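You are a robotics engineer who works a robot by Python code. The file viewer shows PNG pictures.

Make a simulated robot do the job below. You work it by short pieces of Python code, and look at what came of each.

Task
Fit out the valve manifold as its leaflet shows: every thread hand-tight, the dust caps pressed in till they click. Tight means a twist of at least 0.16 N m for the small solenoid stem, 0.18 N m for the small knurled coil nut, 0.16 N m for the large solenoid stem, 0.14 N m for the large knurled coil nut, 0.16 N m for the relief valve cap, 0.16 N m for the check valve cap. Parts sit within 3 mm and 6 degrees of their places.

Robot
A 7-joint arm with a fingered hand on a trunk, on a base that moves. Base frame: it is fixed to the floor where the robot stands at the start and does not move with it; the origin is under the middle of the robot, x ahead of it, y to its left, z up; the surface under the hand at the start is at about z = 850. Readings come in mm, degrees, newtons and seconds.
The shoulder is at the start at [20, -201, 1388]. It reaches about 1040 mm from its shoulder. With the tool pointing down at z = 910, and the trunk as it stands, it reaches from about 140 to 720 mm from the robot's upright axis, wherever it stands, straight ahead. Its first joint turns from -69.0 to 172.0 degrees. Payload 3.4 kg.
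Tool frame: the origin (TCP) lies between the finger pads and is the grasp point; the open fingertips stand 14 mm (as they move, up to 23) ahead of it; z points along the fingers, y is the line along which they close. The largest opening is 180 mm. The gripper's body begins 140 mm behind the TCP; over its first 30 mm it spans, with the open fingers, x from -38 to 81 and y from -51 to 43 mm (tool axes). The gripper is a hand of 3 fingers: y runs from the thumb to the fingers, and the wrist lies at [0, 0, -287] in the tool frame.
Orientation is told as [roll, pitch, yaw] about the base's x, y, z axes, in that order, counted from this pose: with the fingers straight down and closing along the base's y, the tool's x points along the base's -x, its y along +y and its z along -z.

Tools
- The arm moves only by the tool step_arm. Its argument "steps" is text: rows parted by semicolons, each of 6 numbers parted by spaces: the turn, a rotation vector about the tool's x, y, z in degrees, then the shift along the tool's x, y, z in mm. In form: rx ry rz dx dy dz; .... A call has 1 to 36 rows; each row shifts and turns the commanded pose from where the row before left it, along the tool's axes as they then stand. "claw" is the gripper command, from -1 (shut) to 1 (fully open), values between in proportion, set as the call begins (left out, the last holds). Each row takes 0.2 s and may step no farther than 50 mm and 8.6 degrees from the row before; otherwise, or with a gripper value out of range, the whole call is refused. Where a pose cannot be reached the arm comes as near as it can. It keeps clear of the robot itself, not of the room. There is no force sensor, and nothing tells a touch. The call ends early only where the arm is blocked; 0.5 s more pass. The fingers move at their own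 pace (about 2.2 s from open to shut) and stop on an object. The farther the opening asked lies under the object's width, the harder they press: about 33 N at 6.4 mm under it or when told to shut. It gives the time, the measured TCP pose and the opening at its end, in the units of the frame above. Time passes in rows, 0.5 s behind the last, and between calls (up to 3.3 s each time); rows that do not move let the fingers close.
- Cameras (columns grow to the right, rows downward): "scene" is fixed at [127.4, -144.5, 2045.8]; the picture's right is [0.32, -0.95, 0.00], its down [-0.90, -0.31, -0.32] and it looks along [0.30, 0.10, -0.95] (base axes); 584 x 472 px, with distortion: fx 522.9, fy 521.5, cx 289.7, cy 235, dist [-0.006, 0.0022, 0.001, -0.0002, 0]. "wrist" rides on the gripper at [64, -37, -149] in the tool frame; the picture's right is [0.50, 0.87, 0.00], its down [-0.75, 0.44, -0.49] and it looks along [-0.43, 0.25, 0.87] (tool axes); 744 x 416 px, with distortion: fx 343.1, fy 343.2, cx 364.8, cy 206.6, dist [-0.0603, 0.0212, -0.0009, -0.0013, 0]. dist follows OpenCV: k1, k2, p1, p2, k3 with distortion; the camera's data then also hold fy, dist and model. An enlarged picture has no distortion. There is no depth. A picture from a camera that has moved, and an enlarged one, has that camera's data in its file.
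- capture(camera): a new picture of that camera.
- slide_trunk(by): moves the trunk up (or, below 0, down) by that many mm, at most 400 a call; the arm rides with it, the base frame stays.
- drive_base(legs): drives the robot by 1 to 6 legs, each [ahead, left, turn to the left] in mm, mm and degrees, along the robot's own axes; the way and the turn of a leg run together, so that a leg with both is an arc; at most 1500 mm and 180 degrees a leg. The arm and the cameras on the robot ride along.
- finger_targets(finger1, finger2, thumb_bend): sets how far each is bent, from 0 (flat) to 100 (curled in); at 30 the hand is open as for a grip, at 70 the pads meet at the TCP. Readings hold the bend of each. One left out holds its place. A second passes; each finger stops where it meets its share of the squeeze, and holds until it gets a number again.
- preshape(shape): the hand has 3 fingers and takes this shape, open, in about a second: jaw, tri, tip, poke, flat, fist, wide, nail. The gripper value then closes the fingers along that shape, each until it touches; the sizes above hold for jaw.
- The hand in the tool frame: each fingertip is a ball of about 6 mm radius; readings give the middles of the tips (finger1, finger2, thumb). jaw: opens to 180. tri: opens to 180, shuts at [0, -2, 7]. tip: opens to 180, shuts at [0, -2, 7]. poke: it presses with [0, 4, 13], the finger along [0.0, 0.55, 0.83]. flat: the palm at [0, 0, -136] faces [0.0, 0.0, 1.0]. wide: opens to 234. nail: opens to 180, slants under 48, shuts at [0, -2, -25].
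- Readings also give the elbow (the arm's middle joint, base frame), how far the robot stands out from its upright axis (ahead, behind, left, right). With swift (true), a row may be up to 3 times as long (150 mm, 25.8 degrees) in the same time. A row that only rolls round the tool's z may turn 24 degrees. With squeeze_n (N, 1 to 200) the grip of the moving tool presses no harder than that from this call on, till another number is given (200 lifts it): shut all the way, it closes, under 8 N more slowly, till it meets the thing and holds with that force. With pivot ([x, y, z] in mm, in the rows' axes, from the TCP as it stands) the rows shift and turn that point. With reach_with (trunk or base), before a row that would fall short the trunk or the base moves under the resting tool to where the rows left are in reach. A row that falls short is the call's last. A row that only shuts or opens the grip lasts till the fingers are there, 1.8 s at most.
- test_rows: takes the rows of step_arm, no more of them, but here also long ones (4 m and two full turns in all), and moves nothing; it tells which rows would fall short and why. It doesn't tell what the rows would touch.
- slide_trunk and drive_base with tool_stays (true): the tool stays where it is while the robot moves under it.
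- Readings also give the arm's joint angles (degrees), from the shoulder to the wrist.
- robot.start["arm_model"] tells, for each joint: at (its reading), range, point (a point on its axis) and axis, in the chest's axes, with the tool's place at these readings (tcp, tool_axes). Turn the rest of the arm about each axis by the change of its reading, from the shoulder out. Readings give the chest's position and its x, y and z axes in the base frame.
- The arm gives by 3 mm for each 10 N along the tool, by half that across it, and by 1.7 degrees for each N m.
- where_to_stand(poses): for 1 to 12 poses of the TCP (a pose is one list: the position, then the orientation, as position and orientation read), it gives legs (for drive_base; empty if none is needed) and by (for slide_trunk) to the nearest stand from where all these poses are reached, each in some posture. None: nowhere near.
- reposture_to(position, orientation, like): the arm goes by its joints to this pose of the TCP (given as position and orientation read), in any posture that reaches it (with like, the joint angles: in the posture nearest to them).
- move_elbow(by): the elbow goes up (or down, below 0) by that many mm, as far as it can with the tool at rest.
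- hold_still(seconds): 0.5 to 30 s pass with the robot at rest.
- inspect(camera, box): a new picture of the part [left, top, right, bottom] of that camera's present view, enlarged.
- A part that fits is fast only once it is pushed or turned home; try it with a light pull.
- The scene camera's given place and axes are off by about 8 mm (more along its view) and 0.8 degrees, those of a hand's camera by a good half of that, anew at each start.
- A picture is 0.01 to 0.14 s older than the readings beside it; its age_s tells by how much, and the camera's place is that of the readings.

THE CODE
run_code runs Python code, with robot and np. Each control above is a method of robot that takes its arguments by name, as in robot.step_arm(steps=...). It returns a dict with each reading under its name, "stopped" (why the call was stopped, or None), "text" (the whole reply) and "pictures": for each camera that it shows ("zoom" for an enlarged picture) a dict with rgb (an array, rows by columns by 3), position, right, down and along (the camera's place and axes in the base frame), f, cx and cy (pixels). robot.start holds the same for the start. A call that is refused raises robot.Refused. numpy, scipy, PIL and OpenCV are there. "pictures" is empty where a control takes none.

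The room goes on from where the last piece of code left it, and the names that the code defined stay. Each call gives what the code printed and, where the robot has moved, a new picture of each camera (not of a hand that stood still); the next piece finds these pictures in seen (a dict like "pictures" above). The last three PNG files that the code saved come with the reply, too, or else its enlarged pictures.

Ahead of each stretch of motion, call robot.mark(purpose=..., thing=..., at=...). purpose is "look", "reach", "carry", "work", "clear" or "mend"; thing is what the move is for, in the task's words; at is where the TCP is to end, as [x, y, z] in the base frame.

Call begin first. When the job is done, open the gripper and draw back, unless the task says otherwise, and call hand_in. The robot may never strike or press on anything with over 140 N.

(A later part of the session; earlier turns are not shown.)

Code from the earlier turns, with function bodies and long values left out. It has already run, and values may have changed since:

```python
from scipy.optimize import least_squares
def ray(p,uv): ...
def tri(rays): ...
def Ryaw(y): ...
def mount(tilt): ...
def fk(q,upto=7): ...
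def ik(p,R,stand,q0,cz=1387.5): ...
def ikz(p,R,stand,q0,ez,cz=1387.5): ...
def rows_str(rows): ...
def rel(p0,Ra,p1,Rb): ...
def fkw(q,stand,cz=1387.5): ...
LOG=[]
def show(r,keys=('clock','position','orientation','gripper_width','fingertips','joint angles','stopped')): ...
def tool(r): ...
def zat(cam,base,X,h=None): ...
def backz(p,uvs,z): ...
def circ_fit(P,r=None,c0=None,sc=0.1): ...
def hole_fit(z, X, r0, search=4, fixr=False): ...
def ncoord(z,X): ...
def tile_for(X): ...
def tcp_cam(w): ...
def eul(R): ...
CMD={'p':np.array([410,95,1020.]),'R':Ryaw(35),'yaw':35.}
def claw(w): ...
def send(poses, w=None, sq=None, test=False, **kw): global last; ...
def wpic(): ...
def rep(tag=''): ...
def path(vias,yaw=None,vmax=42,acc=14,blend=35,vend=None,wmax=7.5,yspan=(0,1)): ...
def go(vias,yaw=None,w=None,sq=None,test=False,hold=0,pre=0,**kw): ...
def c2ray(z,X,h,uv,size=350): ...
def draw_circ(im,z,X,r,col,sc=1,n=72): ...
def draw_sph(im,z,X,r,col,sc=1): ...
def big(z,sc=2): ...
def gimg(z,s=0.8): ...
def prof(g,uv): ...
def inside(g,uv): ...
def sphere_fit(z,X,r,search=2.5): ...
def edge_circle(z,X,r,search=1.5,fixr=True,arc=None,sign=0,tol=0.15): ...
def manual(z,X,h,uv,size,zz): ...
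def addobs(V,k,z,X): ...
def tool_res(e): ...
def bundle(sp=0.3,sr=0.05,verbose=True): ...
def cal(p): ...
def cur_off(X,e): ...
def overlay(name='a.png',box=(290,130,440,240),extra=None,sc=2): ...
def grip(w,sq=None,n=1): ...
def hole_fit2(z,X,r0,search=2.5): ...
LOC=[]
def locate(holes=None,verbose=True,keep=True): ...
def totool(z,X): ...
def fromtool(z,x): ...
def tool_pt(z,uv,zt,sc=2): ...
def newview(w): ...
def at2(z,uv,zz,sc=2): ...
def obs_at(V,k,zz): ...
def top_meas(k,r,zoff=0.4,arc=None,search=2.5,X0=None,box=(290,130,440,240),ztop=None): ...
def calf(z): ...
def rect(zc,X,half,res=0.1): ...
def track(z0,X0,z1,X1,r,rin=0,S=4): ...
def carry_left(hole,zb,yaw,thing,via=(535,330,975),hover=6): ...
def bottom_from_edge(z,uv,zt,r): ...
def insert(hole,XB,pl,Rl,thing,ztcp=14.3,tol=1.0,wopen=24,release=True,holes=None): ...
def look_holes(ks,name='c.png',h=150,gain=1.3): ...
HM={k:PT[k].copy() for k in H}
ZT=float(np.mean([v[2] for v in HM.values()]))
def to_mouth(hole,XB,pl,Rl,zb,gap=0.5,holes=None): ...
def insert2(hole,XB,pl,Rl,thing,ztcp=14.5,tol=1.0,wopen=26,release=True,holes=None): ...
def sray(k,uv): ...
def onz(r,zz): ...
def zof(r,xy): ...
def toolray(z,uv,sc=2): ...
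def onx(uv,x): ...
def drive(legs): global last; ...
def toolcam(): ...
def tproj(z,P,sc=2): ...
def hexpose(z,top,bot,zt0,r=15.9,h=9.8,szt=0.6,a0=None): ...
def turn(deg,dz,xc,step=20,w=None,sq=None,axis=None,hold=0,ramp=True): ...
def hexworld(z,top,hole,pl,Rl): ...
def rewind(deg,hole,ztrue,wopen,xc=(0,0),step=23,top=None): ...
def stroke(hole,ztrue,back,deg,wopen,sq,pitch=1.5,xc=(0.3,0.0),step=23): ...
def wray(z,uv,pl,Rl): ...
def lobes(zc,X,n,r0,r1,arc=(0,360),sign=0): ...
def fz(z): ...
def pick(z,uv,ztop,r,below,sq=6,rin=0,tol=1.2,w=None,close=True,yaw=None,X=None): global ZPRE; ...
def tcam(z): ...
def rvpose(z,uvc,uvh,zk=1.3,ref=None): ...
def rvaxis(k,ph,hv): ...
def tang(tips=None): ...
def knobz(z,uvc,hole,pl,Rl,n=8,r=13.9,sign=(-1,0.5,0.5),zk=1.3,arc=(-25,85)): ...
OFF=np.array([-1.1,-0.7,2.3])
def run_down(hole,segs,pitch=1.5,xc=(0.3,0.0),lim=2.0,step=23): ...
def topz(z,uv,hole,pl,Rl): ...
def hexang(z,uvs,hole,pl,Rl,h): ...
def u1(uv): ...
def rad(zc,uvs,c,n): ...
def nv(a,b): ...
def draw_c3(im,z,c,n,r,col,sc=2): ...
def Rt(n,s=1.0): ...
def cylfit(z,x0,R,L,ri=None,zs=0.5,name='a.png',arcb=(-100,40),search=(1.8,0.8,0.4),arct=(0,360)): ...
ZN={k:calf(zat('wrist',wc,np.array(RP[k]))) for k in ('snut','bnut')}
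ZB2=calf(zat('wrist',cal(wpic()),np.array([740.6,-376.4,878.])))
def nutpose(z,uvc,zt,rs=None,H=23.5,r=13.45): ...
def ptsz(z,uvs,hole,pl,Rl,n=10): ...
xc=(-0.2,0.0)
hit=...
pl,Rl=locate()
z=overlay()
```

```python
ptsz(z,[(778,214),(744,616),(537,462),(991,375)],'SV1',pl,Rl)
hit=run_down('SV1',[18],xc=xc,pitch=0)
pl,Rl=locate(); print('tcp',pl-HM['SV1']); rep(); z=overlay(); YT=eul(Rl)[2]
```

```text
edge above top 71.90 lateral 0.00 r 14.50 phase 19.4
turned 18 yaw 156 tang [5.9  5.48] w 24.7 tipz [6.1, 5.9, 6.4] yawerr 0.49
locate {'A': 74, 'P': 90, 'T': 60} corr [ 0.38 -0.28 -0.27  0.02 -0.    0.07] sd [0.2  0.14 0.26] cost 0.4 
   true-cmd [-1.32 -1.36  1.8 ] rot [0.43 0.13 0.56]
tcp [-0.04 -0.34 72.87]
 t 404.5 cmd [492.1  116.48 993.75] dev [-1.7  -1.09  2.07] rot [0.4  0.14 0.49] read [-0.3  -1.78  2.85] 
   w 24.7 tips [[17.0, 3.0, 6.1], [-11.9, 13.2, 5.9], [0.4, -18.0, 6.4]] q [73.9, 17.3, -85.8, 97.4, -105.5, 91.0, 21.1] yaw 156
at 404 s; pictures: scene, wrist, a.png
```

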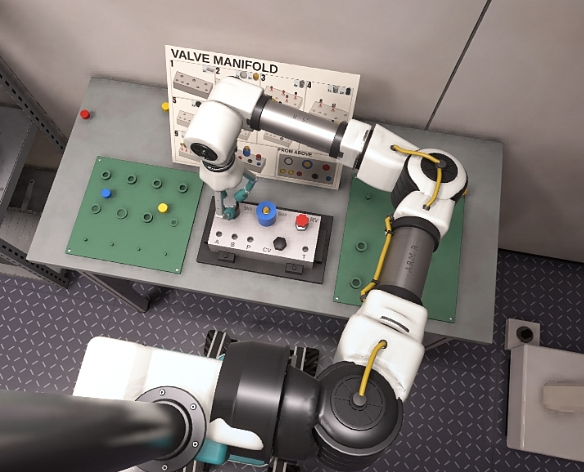

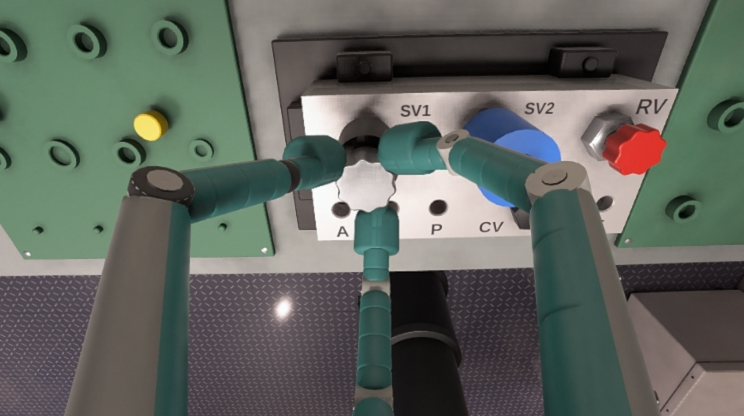

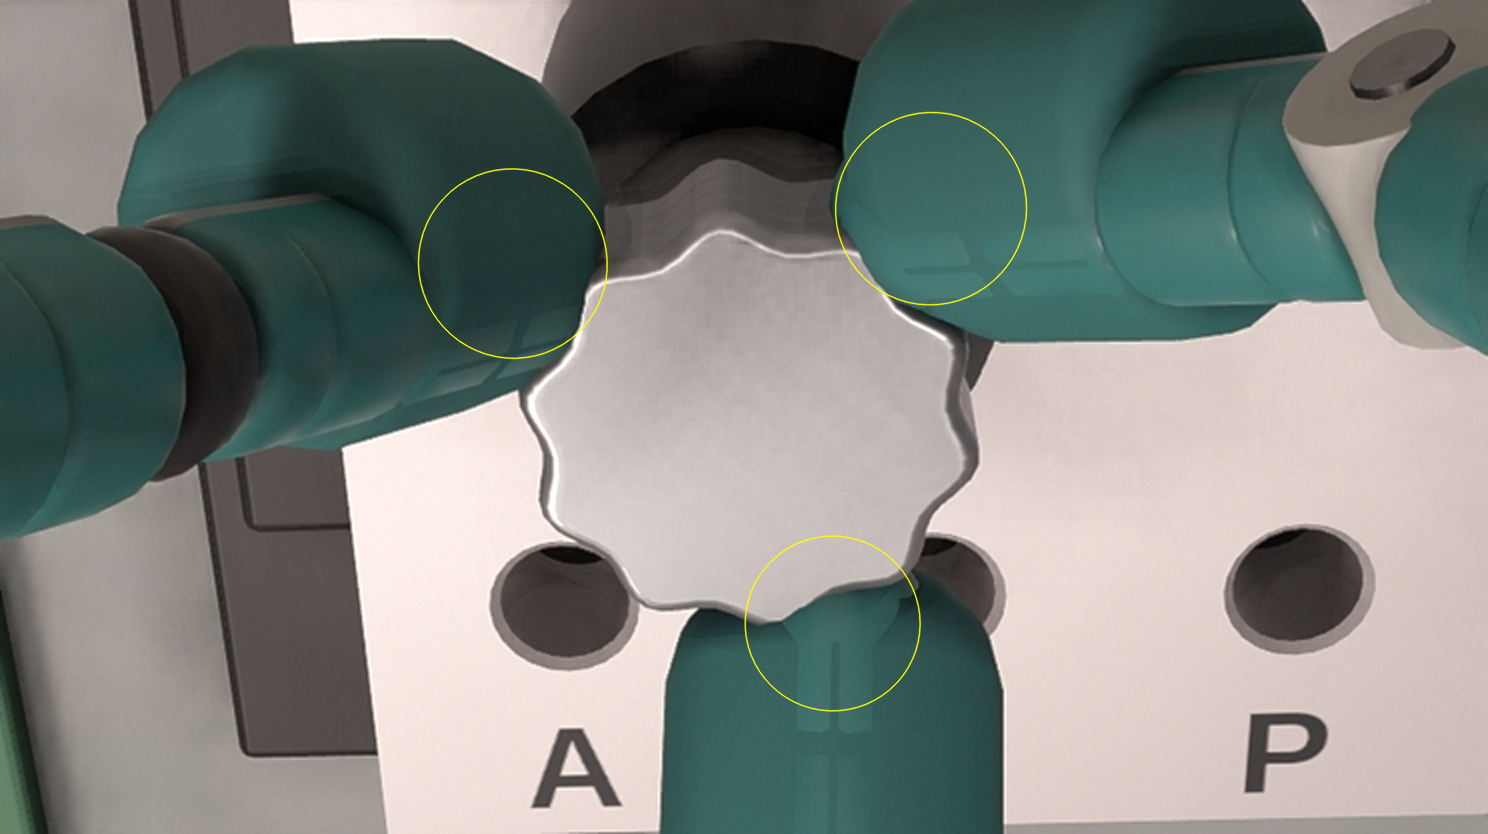

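```python
ptsz(z,[(722,228),(770,625),(521,400),(978,462)],'SV1',pl,Rl)
print([ (l['joint angles'][6], l['orientation'][2]) for l in LOG[-7:]])
```

```text
edge above top 72.05 lateral 0.03 r 14.43 phase 14.6
[(-152.1, -28.0), (-87.0, -93.8), (-64.0, -117.0), (-41.3, -140.0), (-18.5, -162.8), (3.9, 174.2), (21.1, 156.5)]
at 404 s; pictures: none, as the robot has not moved
```

```python
robot.mark(purpose='clear',thing='small knurled coil nut',at=[490.8,115.5,996.0])
grip(42); pl,Rl=locate(); sb=YT-eul(Rl)[2]; print('spring-back',sb); rep(); z=overlay()
```

```text
locate {'A': 77, 'P': 90, 'B': 70} corr [-0.8  -0.29 -0.28  0.01  0.01  0.02] sd [0.22 0.17 0.31] cost 0.5 
   true-cmd [-1.74 -1.2   2.06] rot [0.31 0.18 0.15]
spring-back 0.41070350854488424
 t 406.0 cmd [492.1  116.48 993.75] dev [-0.94 -0.91  2.33] rot [0.29 0.17 0.13] read [-2.2  -1.48  2.05] 
   w 42.5 tips [[23.7, 12.6, 6.6], [-22.8, 14.0, 7.3], [-0.2, -26.9, 6.7]] q [73.9, 17.2, -85.8, 97.4, -105.5, 91.1, 21.6] yaw 156
at 406 s; pictures: scene, wrist, a.png
```

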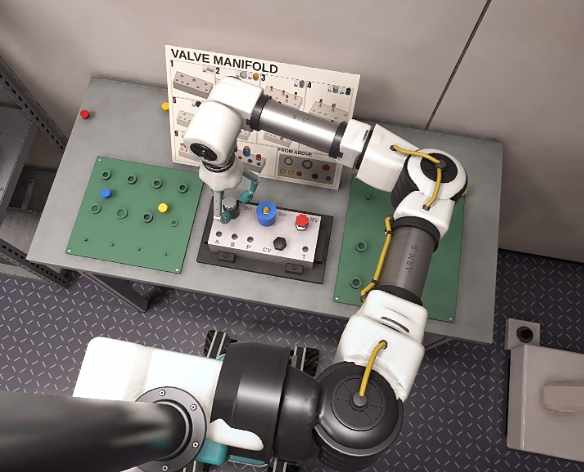

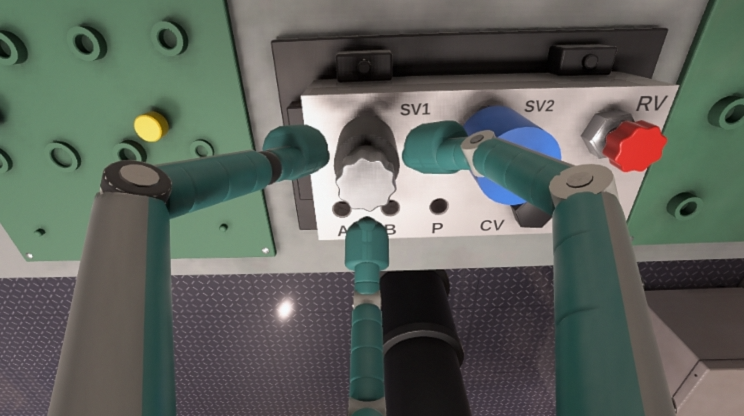

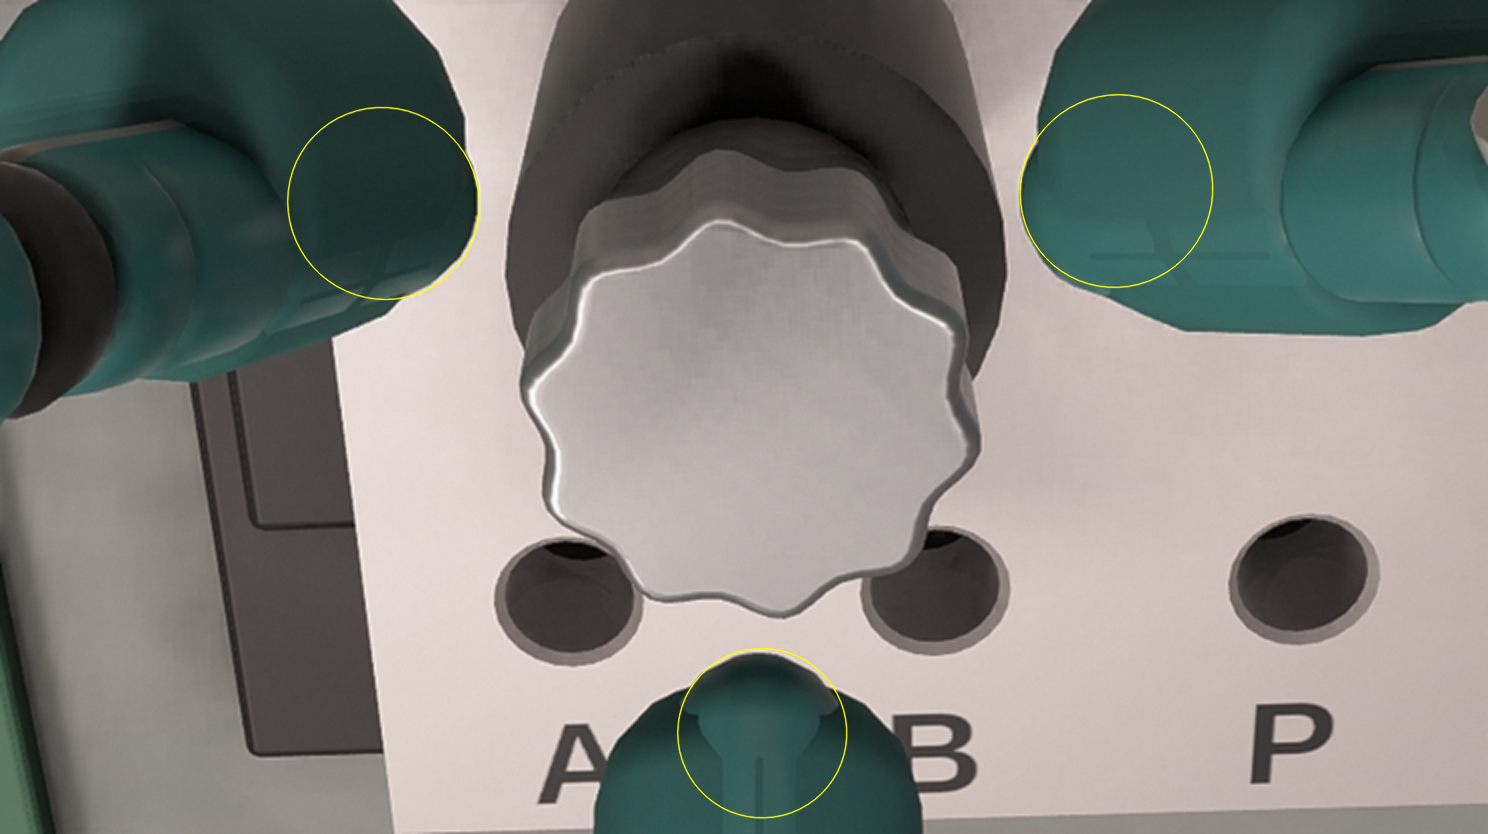

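```python
ptsz(z,[(719,217),(781,618),(520,392),(981,447)],'SV1',pl,Rl)
robot.mark(purpose='work',thing='small knurled coil nut',at=[490.8,115.5,996.0])
grip(0,28); print(tang())
hit=run_down('SV1',[24],xc=xc,pitch=0)
pl,Rl=locate(); print('tcp',pl-HM['SV1']); rep(); z=overlay(); YT=eul(Rl)[2]
```

```text
edge above top 71.65 lateral 0.00 r 14.60 phase 15.6
[-0.20403625519528124, -0.3887840678322698]
turned 24 yaw 132 tang [8.55 6.89] w 26.3 tipz [6.9, 5.9, 6.4] yawerr 0.75
locate {'B': 90, 'T': 80} corr [0.04 0.78 0.41 0.   0.   0.01] sd [0.22 0.16 0.29] cost 0.4 
   true-cmd [-3.46  1.87  1.4 ] rot [ 0.14 -0.16  0.77]
tcp [-2.22  2.82 72.48]
 t 408.7 cmd [492.05 116.41 993.75] dev [-3.5   1.09  0.99] rot [ 0.13 -0.17  0.75] read [-2.55  0.59  2.95] 
   w 26.3 tips [[21.6, 2.6, 6.9], [-8.4, 12.8, 5.9], [0.5, -17.6, 6.4]] q [72.3, 17.0, -84.0, 97.7, -107.0, 92.7, 45.0] yaw 132
at 409 s; pictures: scene, wrist, a.png
```

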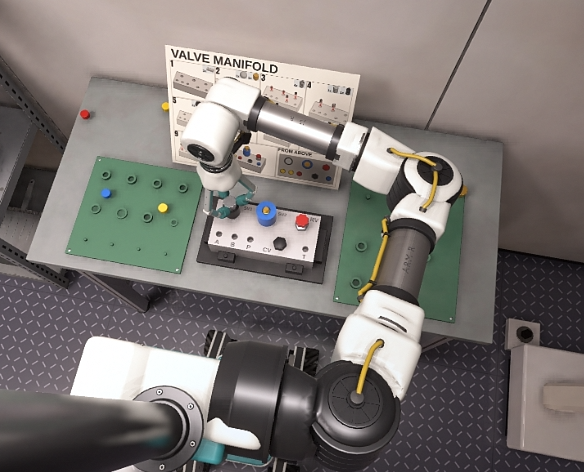

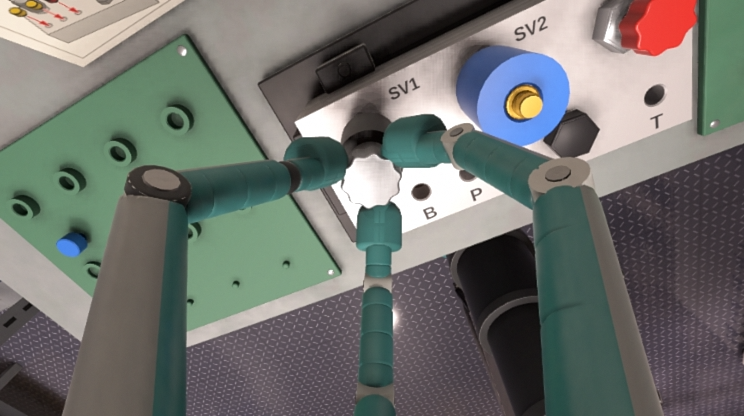

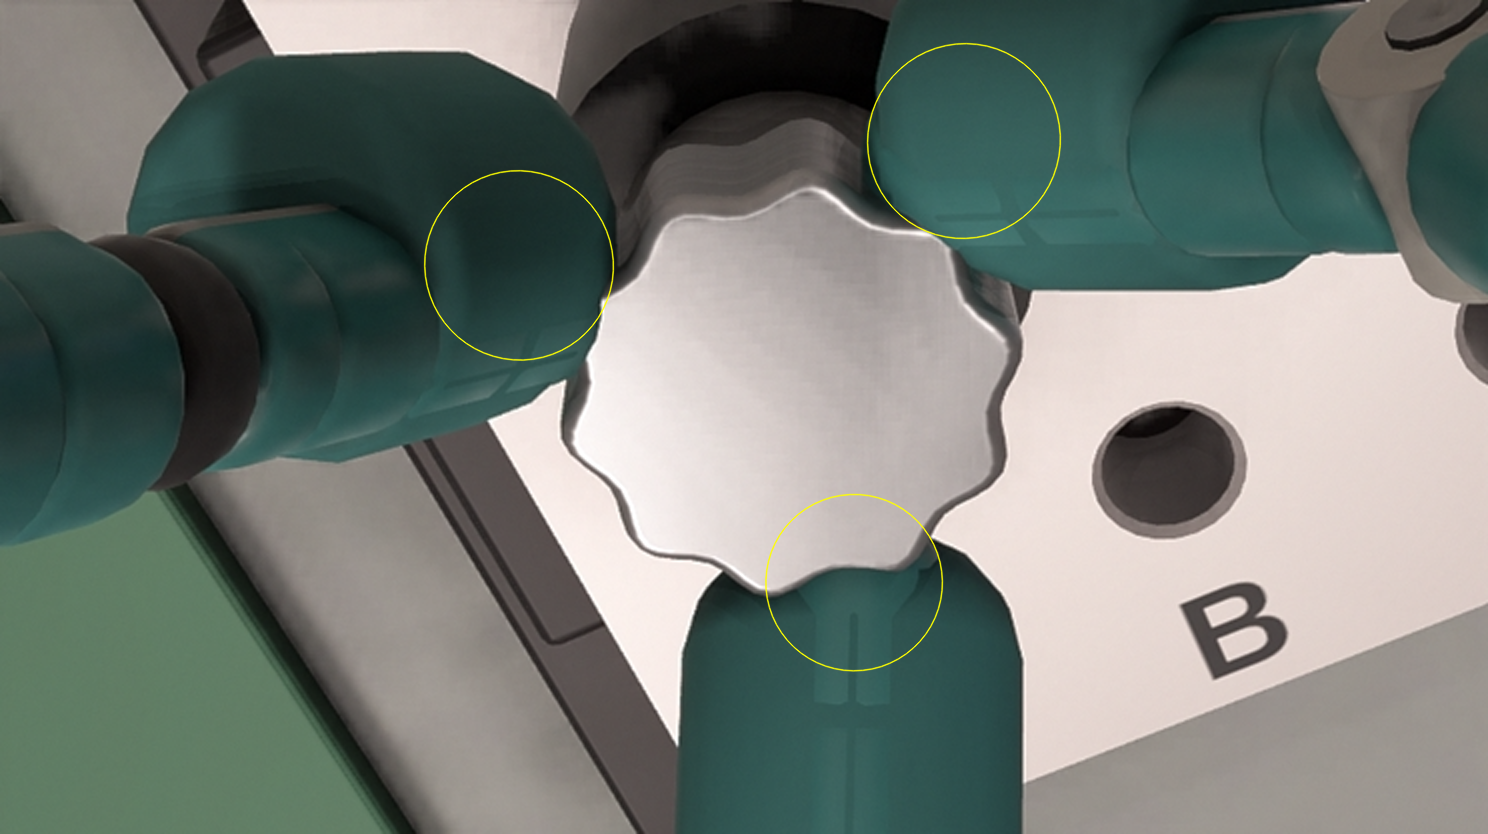

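```python
ptsz(z,[(810,186),(770,597),(562,437),(1022,347)],'SV1',pl,Rl)
robot.mark(purpose='clear',thing='small knurled coil nut',at=[490.8,115.5,996.0])
grip(44); pl,Rl=locate(); sb=YT-eul(Rl)[2]; print('spring-back',sb); rep(); z=overlay(name='b.png'); PN1=(z,pl,Rl)
S=np.array([740.3,-376.0]); p=CMD['p']
V=[(p[0],p[1],1048),(S[0]+2.2,S[1]+1.6,975),(S[0]+2.2,S[1]+1.6,905)]
print(go(V,235,test=True,blend=30,vend=7,yspan=(0.1,0.9)))
if sb>0.45:
    robot.mark(purpose='reach',thing='large knurled coil nut',at=[740.3,-376.0,884.0])
    go(V,235,blend=30,vend=7,yspan=(0.1,0.9)); rep()
    z=overlay(box=(290,105,440,215))
```

```text
edge above top 72.30 lateral 0.21 r 14.54 phase 13.7
locate {'A': 40, 'P': 45, 'B': 90, 'T': 83} corr [ 0.13  0.22 -1.22  0.04 -0.    0.03] sd [0.2  0.16 0.27] cost 0.8 
   true-cmd [-2.14 -1.13  2.26] rot [ 0.19 -0.19  0.03]
spring-back 0.7379219719888113
 t 410.2 cmd [492.05 116.41 993.75] dev [-2.27 -1.35  3.48] rot [ 0.15 -0.18 -0.  ] read [-1.85 -0.91  3.25] 
   w 43.7 tips [[23.8, 14.1, 6.9], [-24.4, 14.1, 6.8], [0.5, -28.3, 7.1]] q [72.4, 17.0, -84.0, 97.7, -107.1, 92.8, 45.7] yaw 132
every row is in reach
fingertips at the last pose, as now bent (base frame): [[767.0, -364.0, 901.0], [739.0, -403.0, 901.0], [719.0, -359.0, 901.0]]
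 t 415.3 cmd [ 742.5 -374.4  905. ] dev [-1.76 -0.96  4.07] rot [-0.13  0.03 -0.01] read [-0.5 -0.5  3.1] 
   w 43.7 tips [[23.8, 14.1, 6.9], [-24.4, 14.1, 6.8], [0.5, -28.3, 7.1]] q [67.5, 54.5, -81.3, 57.9, -96.4, 74.7, -133.5] yaw 235
at 415 s; pictures: scene, wrist, b.png, a.png
```

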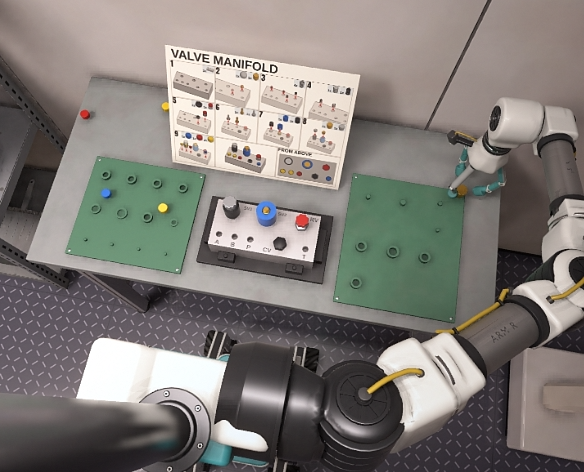

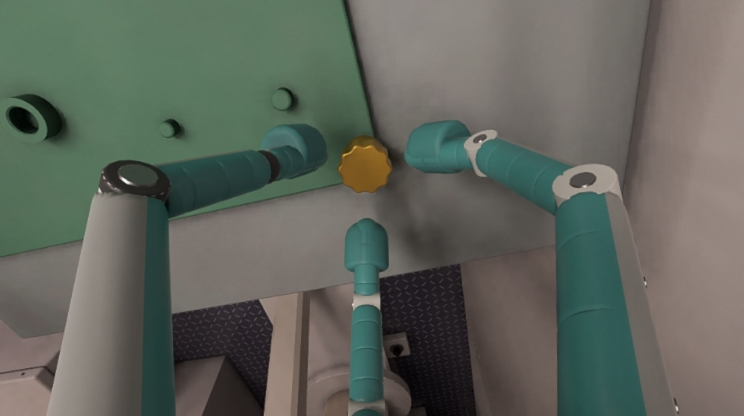

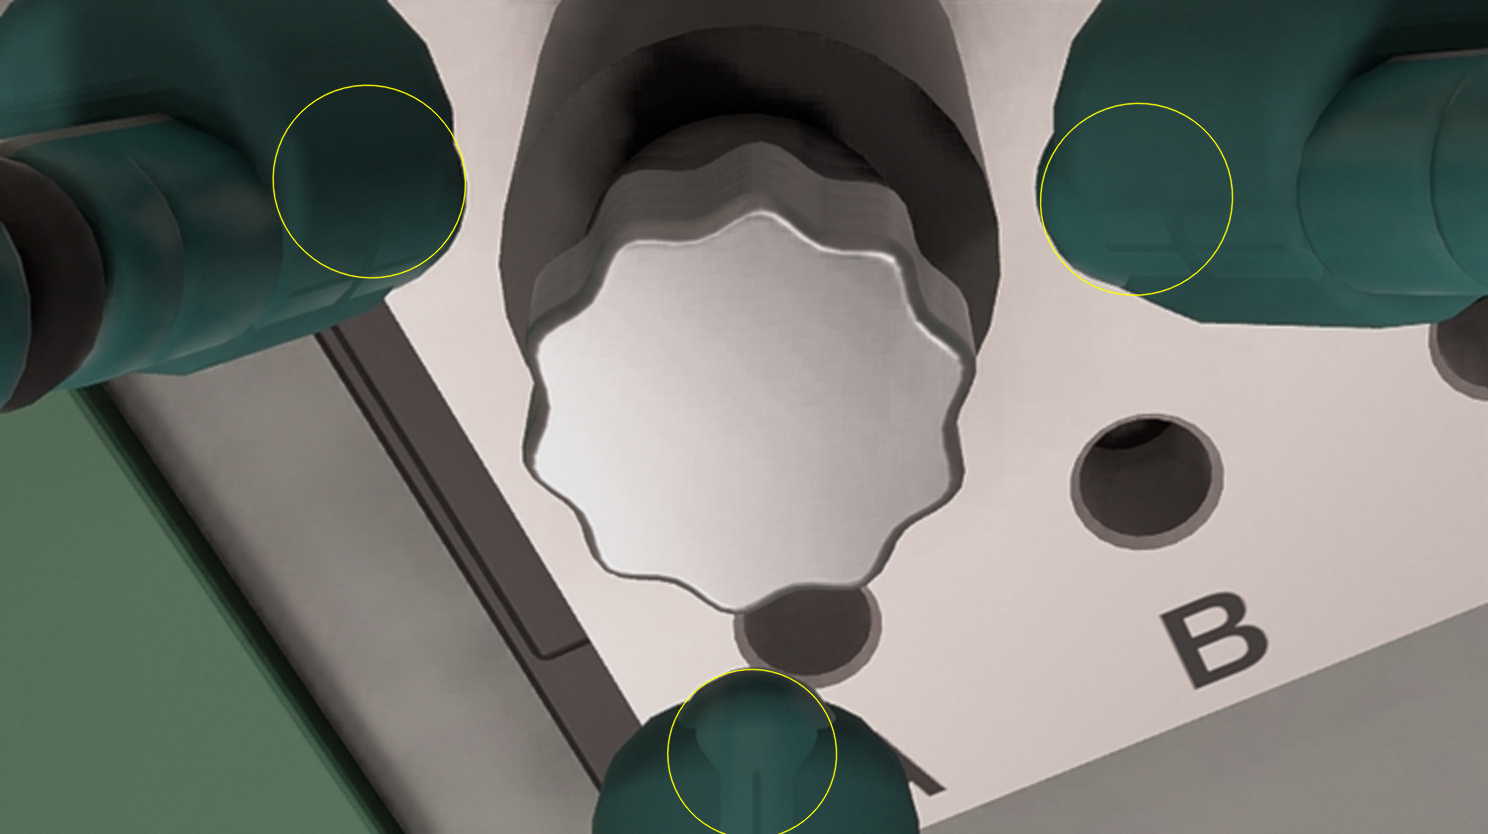

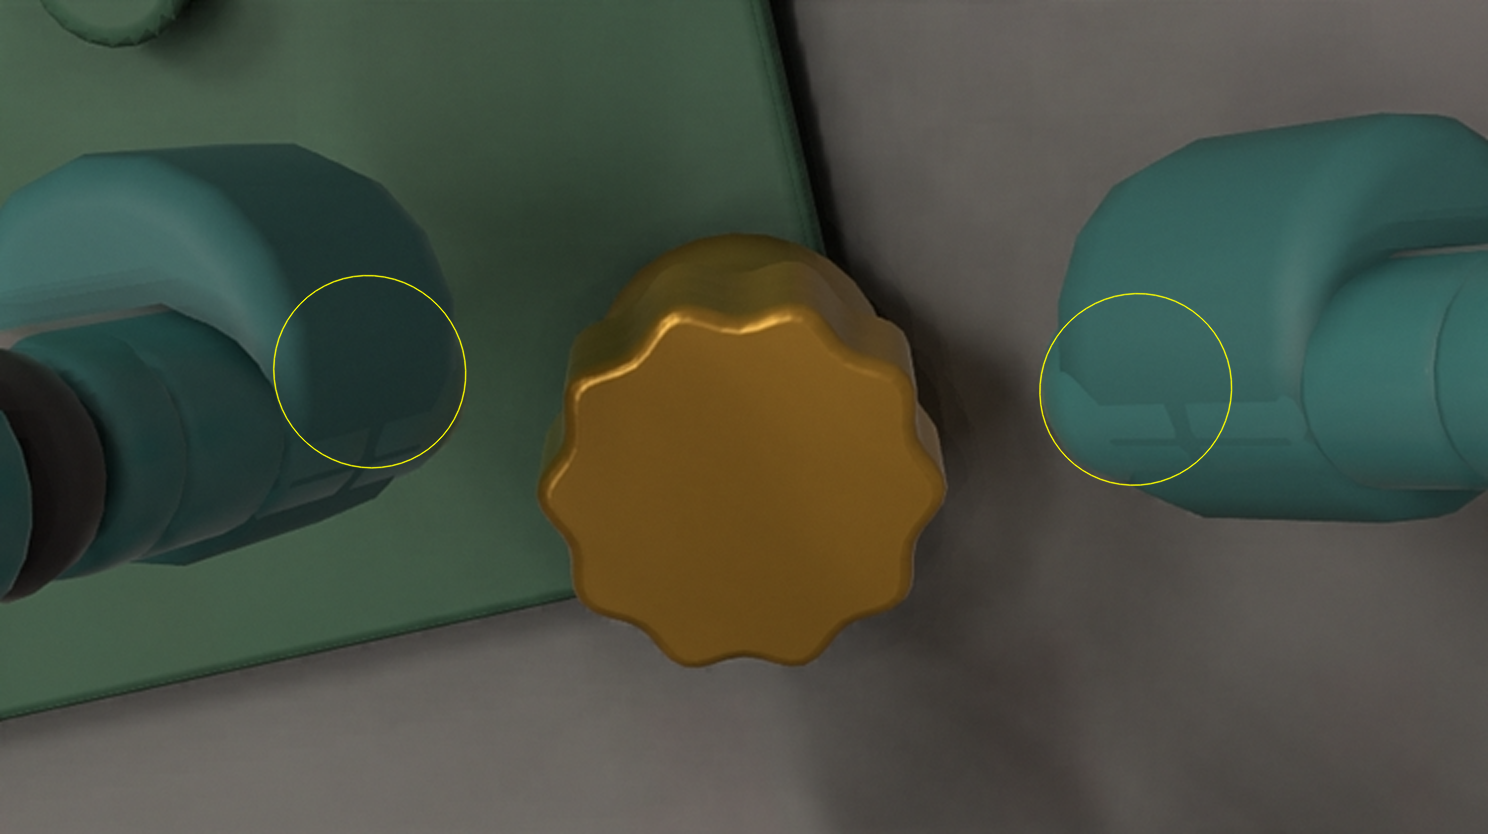

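```python
zc=calf(z); print(zc['tcp'],tri([ray(zc,u1((742,493))),ray(ZN['bnut'],np.array([377,215.]))]),tri([ray(zc,u1((742,493))),ray(ZB2,u1((838,425)))]))
P=np.array([at2(zc,uv,882.0) for uv in [(538,497),(947,489),(675,310),(803,665),(803,309),(690,667)]]); X=P.mean(0); print(X,np.linalg.norm(P-X,axis=1),np.degrees(np.arctan2((P-X)[:,1],(P-X)[:,0]))%36)
pts=np.array([at2(zc,uv,858.6) for uv in [(612,305),(665,255),(745,233),(815,252),(875,315)]]); print(np.linalg.norm(pts[:,:2]-X[:2],axis=1))
OFF0=OFF.copy(); OFF[:]=[-1.9,-1.2,3.0]
z,zt=pick(z,None,882.0,13.6,5.0,sq=7,w=39,X=X,tol=1.2)
OFF[:]=OFF0; print(zt)
```

```text
[ 740.74 -375.36  908.29] (array([ 740.31, -376.02,  883.27]), [0.7604982053446347, 0.7604982053445805]) (array([ 739.7 , -376.44,  882.87]), [0.4734808973861389, 0.47348089738622356])
[ 739.91 -377.35  882.  ] [14.91 14.86 14.76 14.72 14.67 14.71] [32.04 32.57 31.88 31.13 32.37 33.43]
[12.05 11.91 12.01 11.93 11.81]
top [ 739.91 -377.35  882.  ] move [ -0.83  -2.   -24.39] dev [0.14 0.24 0.39]
offset [ 0.67  0.07 -1.52] score 0.87
 t 417.8 cmd [ 741.74 -376.27  880.81] dev [-1.77 -2.36  2.74] rot [-0.27 -0.03  0.04] read [-1.14 -1.23  2.39] 
   w 24.7 tips [[16.5, 9.8, 6.5], [-16.7, 10.7, 6.9], [0.2, -17.1, 6.3]] q [65.4, 53.5, -81.4, 55.7, -96.3, 72.3, -134.6] yaw 235
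1.51529274291795
at 418 s; pictures: scene, wrist, b.png, a.png
```

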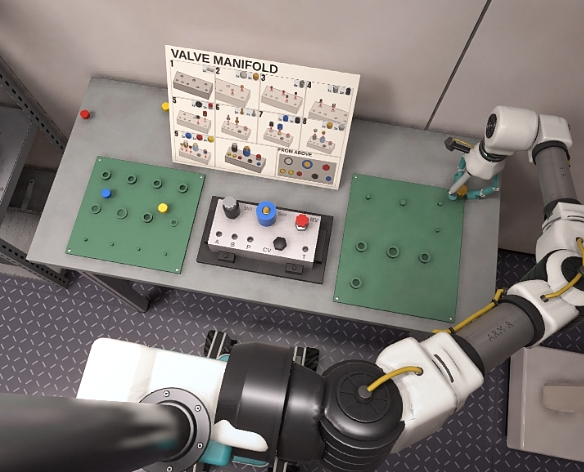

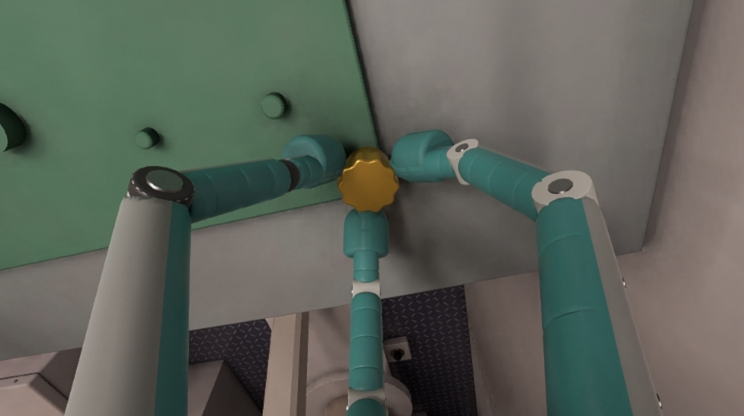

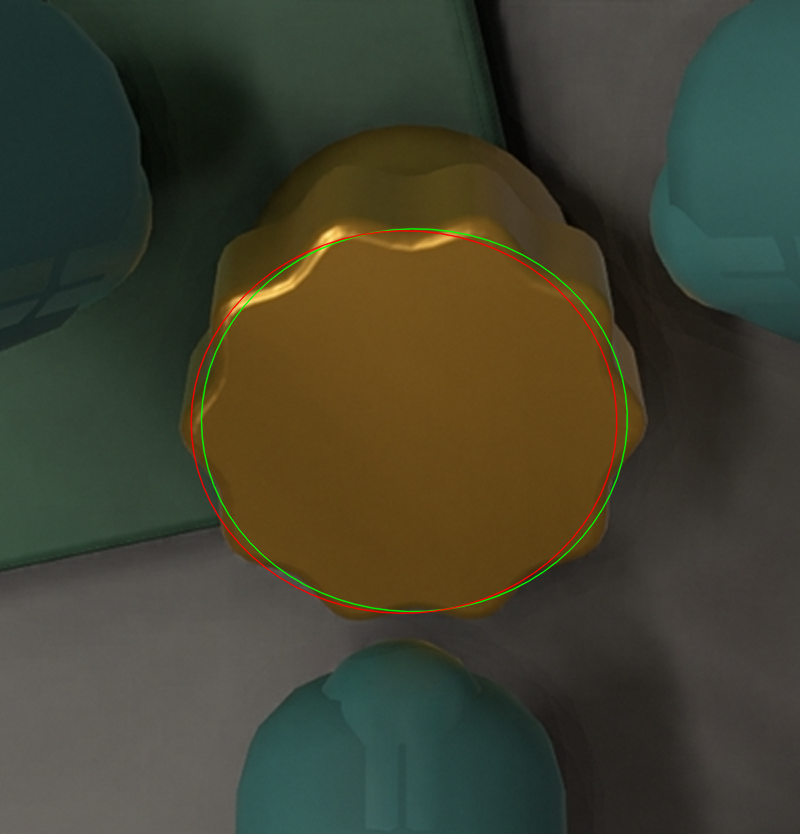

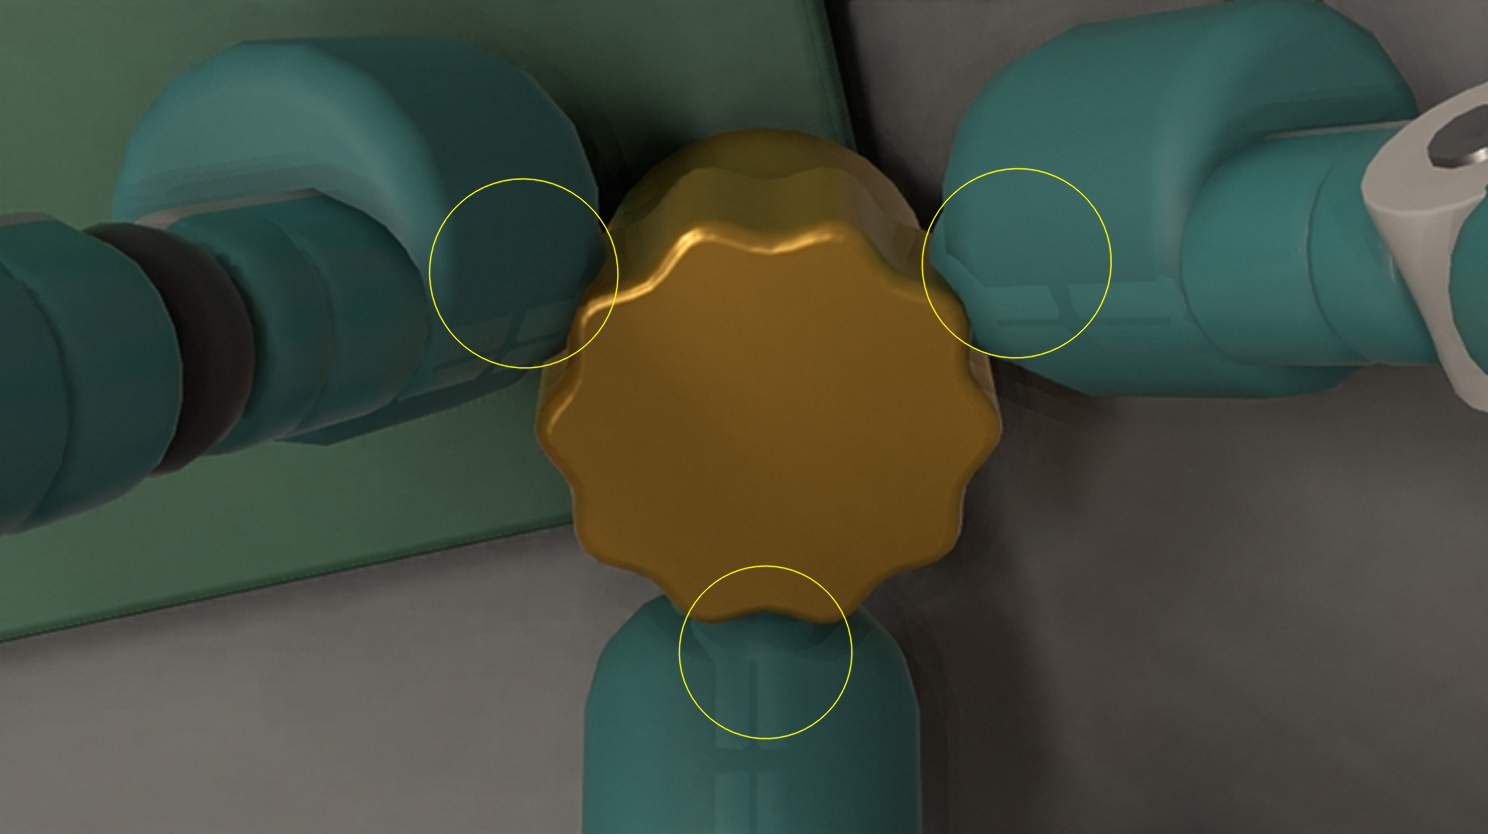

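```python
ZG=z; t=HM['SV2']; p=CMD['p'].copy(); OFF[:]=[-1.2,-1.1,2.3]
robot.mark(purpose='carry',thing='large knurled coil nut',at=[float(t[0]),float(t[1]),ZT+84])
tt=t-OFF-Ryaw(330)@np.array([0.3,0.8,0])
V=[(p[0],p[1],950),(590,-130,1036),(tt[0],tt[1],1042),(tt[0],tt[1],ZT+65+5+25.0-OFF[2])]
print(go(V,330,test=True,blend=45,acc=10,vend=7))
go(V,330,sq=10,blend=45,acc=10,vend=7); rep(); pl,Rl=locate(); print(pl-t)
z=overlay()
```

```text
every row is in reach
fingertips at the last pose, as now bent (base frame): [[493.0, 53.0, 1011.0], [522.0, 37.0, 1011.0], [494.0, 20.0, 1011.0]]
 t 423.0 cmd [ 503.59   36.54 1015.38] dev [ 0.09 -1.28  2.7 ] rot [ 0.34 -0.14 -0.24] read [ 0.21 -1.04  2.42] 
   w 25.5 tips [[16.5, 9.8, 6.5], [-15.4, 9.8, 6.9], [0.1, -16.3, 7.5]] q [78.4, 29.3, -87.8, 106.1, -101.1, 89.3, -154.9] yaw 330
locate {'A': 90, 'P': 90, 'B': 90, 'T': 84} corr [-0.15 -0.1  -0.92  0.01 -0.    0.06] sd [0.17 0.17 0.15] cost 0.7 
   true-cmd [-0.06 -1.38  1.79] rot [ 0.35 -0.14 -0.18]
[ 1.   -1.13 94.49]
at 423 s; pictures: scene, wrist, a.png
```

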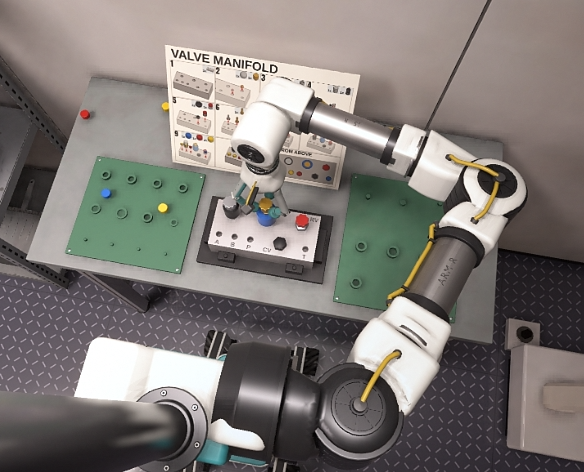

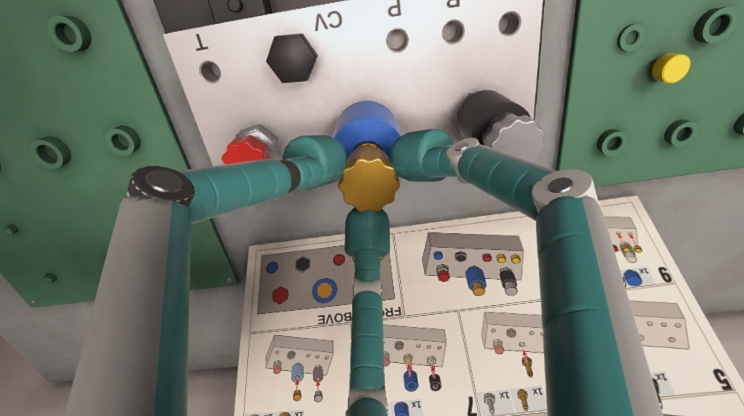

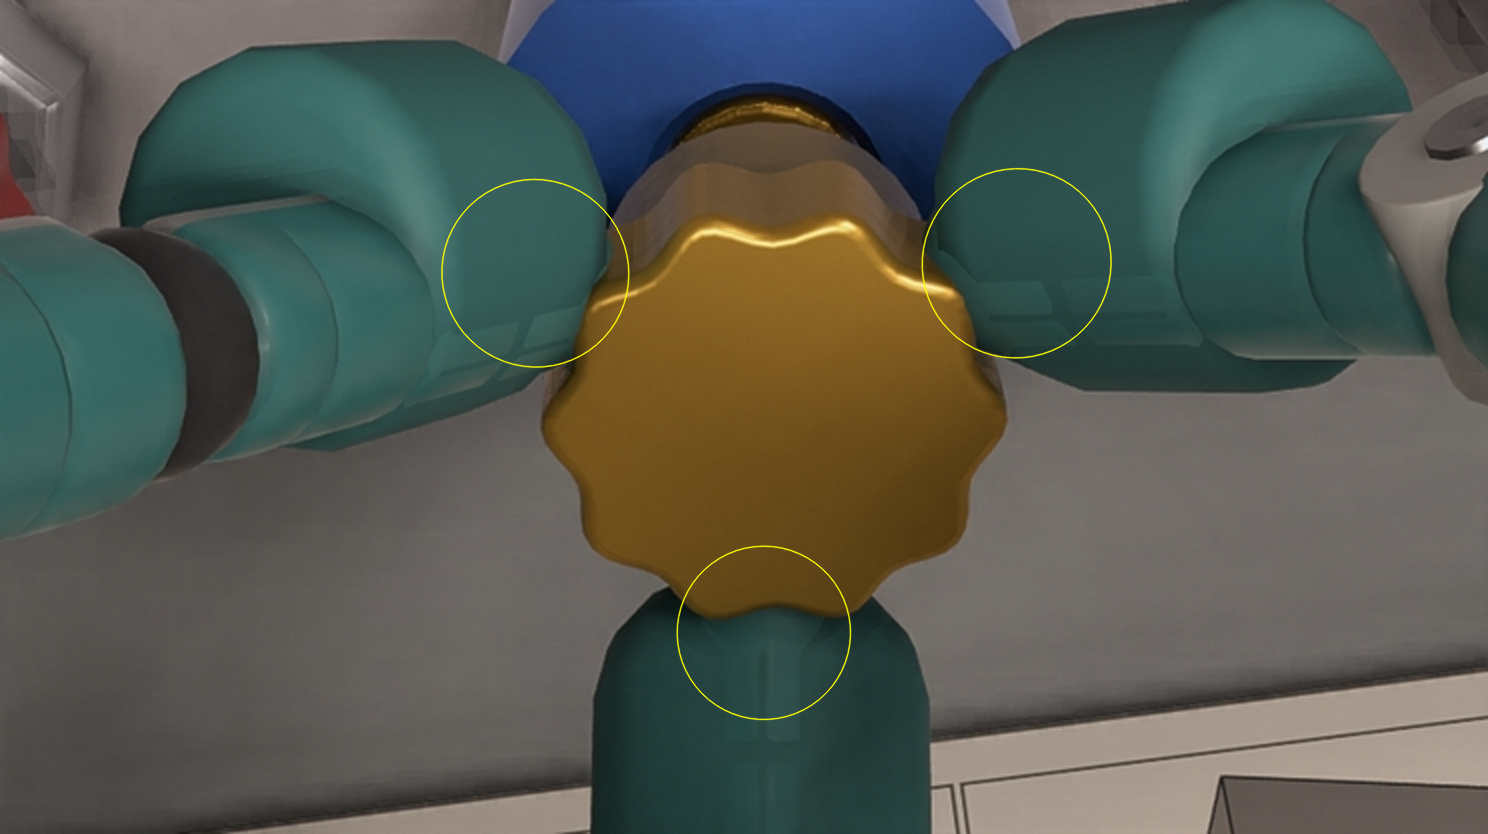

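```python
T=np.mean([tool_pt(z,uv,1.5) for uv in [(542,426),(1008,417),(706,219),(838,618),(845,218),(712,619)]],0); print(T)
Bp=np.array([tool_pt(z,uv,25.0) for uv in [(628,195),(690,141),(770,121),(850,143),(912,200)]]); s=least_squares(lambda x:np.linalg.norm(Bp[:,:2]-x,axis=1)-11.95,T[:2]); print(s.x,s.fun)
XB=np.r_[0.5*(T[:2]+s.x),25.0]
pl,Rl,e=to_mouth('SV2',XB,pl,Rl,25.0+65,gap=0.6)
if np.hypot(*e[:2])<1.5:
    p=CMD['p'].copy(); R_=CMD['R']; d=-0.75*e[:2]; dz=(65-6.3)-e[2]
    send([(p+np.r_[d,dz*f],R_) for f in (0.06,0.25,0.55,0.82,1.0)])
    pl,Rl=locate(); print('after',pl+Rl@XB-HM['SV2'])
rep(); z=overlay()
```

```text
[0.95 1.03 1.5 ]
[0.8  0.84] [-0.05 -0.02  0.11 -0.05 -0.03]
move [-0.79 -0.62 -3.89]
locate {'A': 90, 'P': 90, 'B': 90, 'T': 84} corr [ 0.05  0.07  0.73  0.03  0.01 -0.01] sd [0.16 0.17 0.15] cost 0.5 
   true-cmd [ 0.1  -1.54  2.1 ] rot [ 0.31 -0.12 -0.19]
err [ 0.14 -0.52 65.92]
locate {'A': 90, 'P': 90, 'B': 90, 'T': 83} corr [ 0.31  1.02 -0.21  0.05 -0.    0.11] sd [0.15 0.17 0.15] cost 1.3 
   true-cmd [-0.15 -0.61  3.98] rot [ 0.34 -0.28 -0.18]
after [-0.15  0.81 60.58]
 t 425.3 cmd [ 502.7    36.3  1004.27] dev [-0.46 -1.63  4.19] rot [ 0.29 -0.28 -0.29] read [ 0.   -1.1   4.63] 
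   w 25.2 tips [[15.7, 9.7, 6.7], [-16.1, 9.1, 7.1], [0.1, -18.6, 6.5]] q [77.7, 29.2, -88.3, 105.9, -102.0, 88.6, -154.8] yaw 330
at 425 s; pictures: scene, wrist, a.png
```

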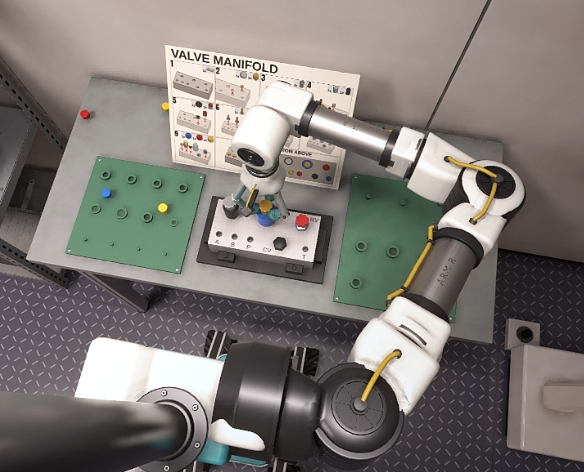

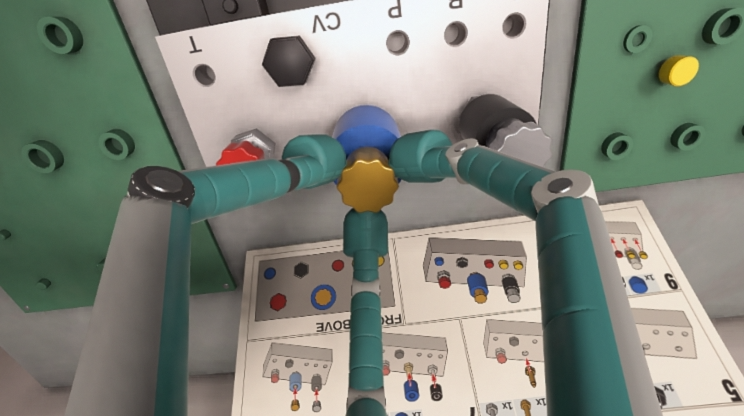

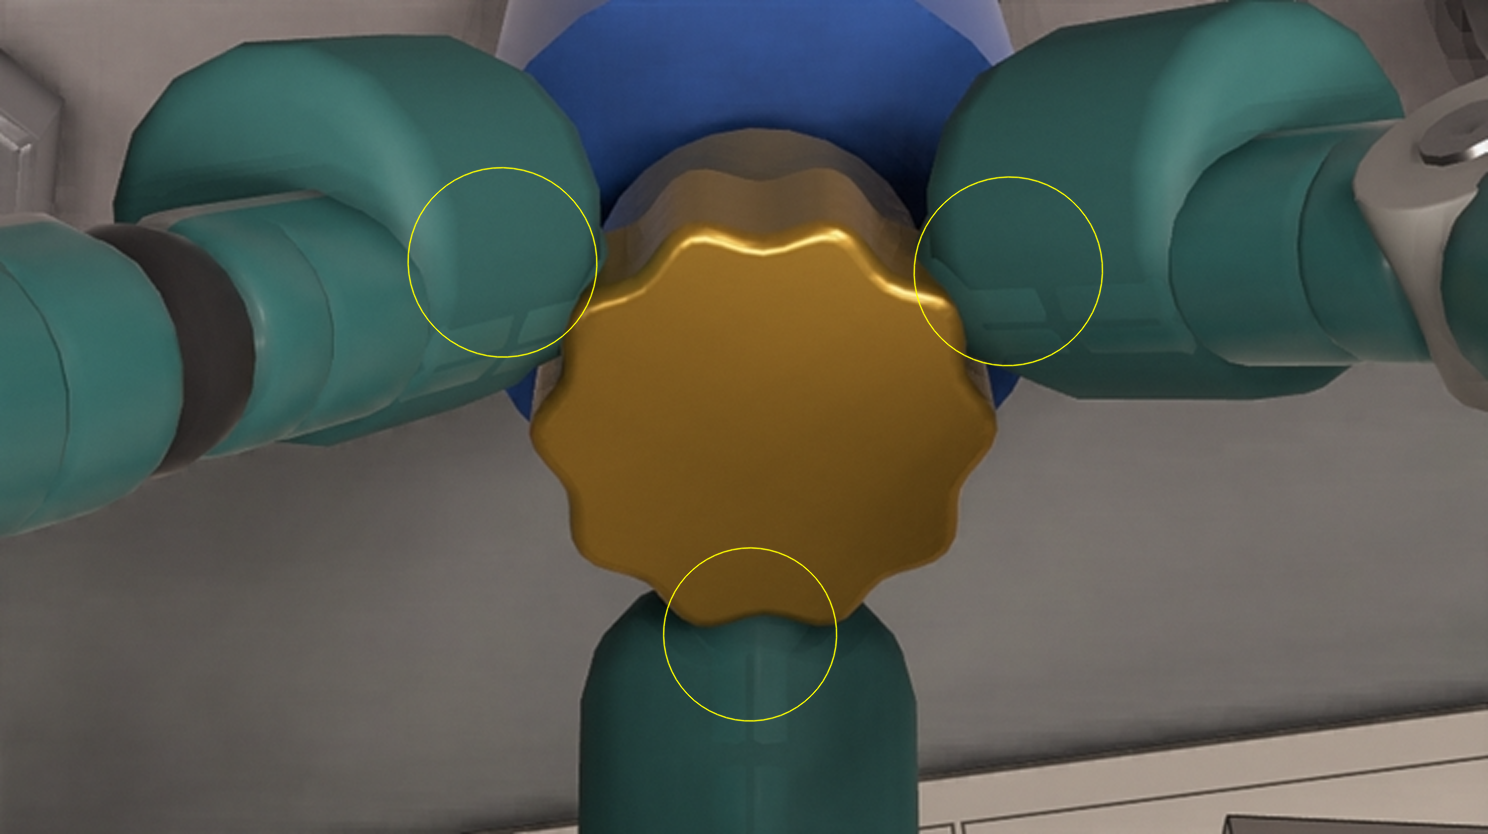

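```python
ptsz(z,[(530,432),(997,428),(695,226),(828,626),(835,225),(700,626)],'SV2',pl,Rl)
OFF[:]=[-0.7,-1.1,2.1]; xc=(0.2,0.4)
robot.mark(purpose='work',thing='large knurled coil nut',at=[502.5,36.3,1007.0])
turn(324,-1.5,np.array(xc),step=23,axis=HM['SV2']-OFF)
pl,Rl=locate(); print('tcp',pl-HM['SV2']); rep(); print(tang()); z=overlay()
```

```text
edge above top 84.60 lateral 0.09 r 14.86 phase 18.1
locate {'A': 90, 'P': 90, 'B': 90} corr [ 1.42  0.64 -0.13  0.   -0.01  0.05] sd [0.17 0.19 0.42] cost 1.3 
   true-cmd [-0.27 -0.6   3.34] rot [ 0.11 -0.17 -0.34]
tcp [ 0.67  0.13 83.43]
 t 429.1 cmd [ 503.47   37.   1002.77] dev [-1.69 -1.23  3.47] rot [ 0.11 -0.15 -0.39] read [-0.47  0.2   3.83] 
   w 27.3 tips [[16.0, 10.1, 6.5], [-16.3, 7.5, 6.3], [0.1, -18.6, 6.5]] q [60.6, 26.6, -67.9, 106.0, -114.0, 103.9, 163.9] yaw 6
[-0.7468565782228316, -1.6548094716167085]
at 429 s; pictures: scene, wrist, a.png
```

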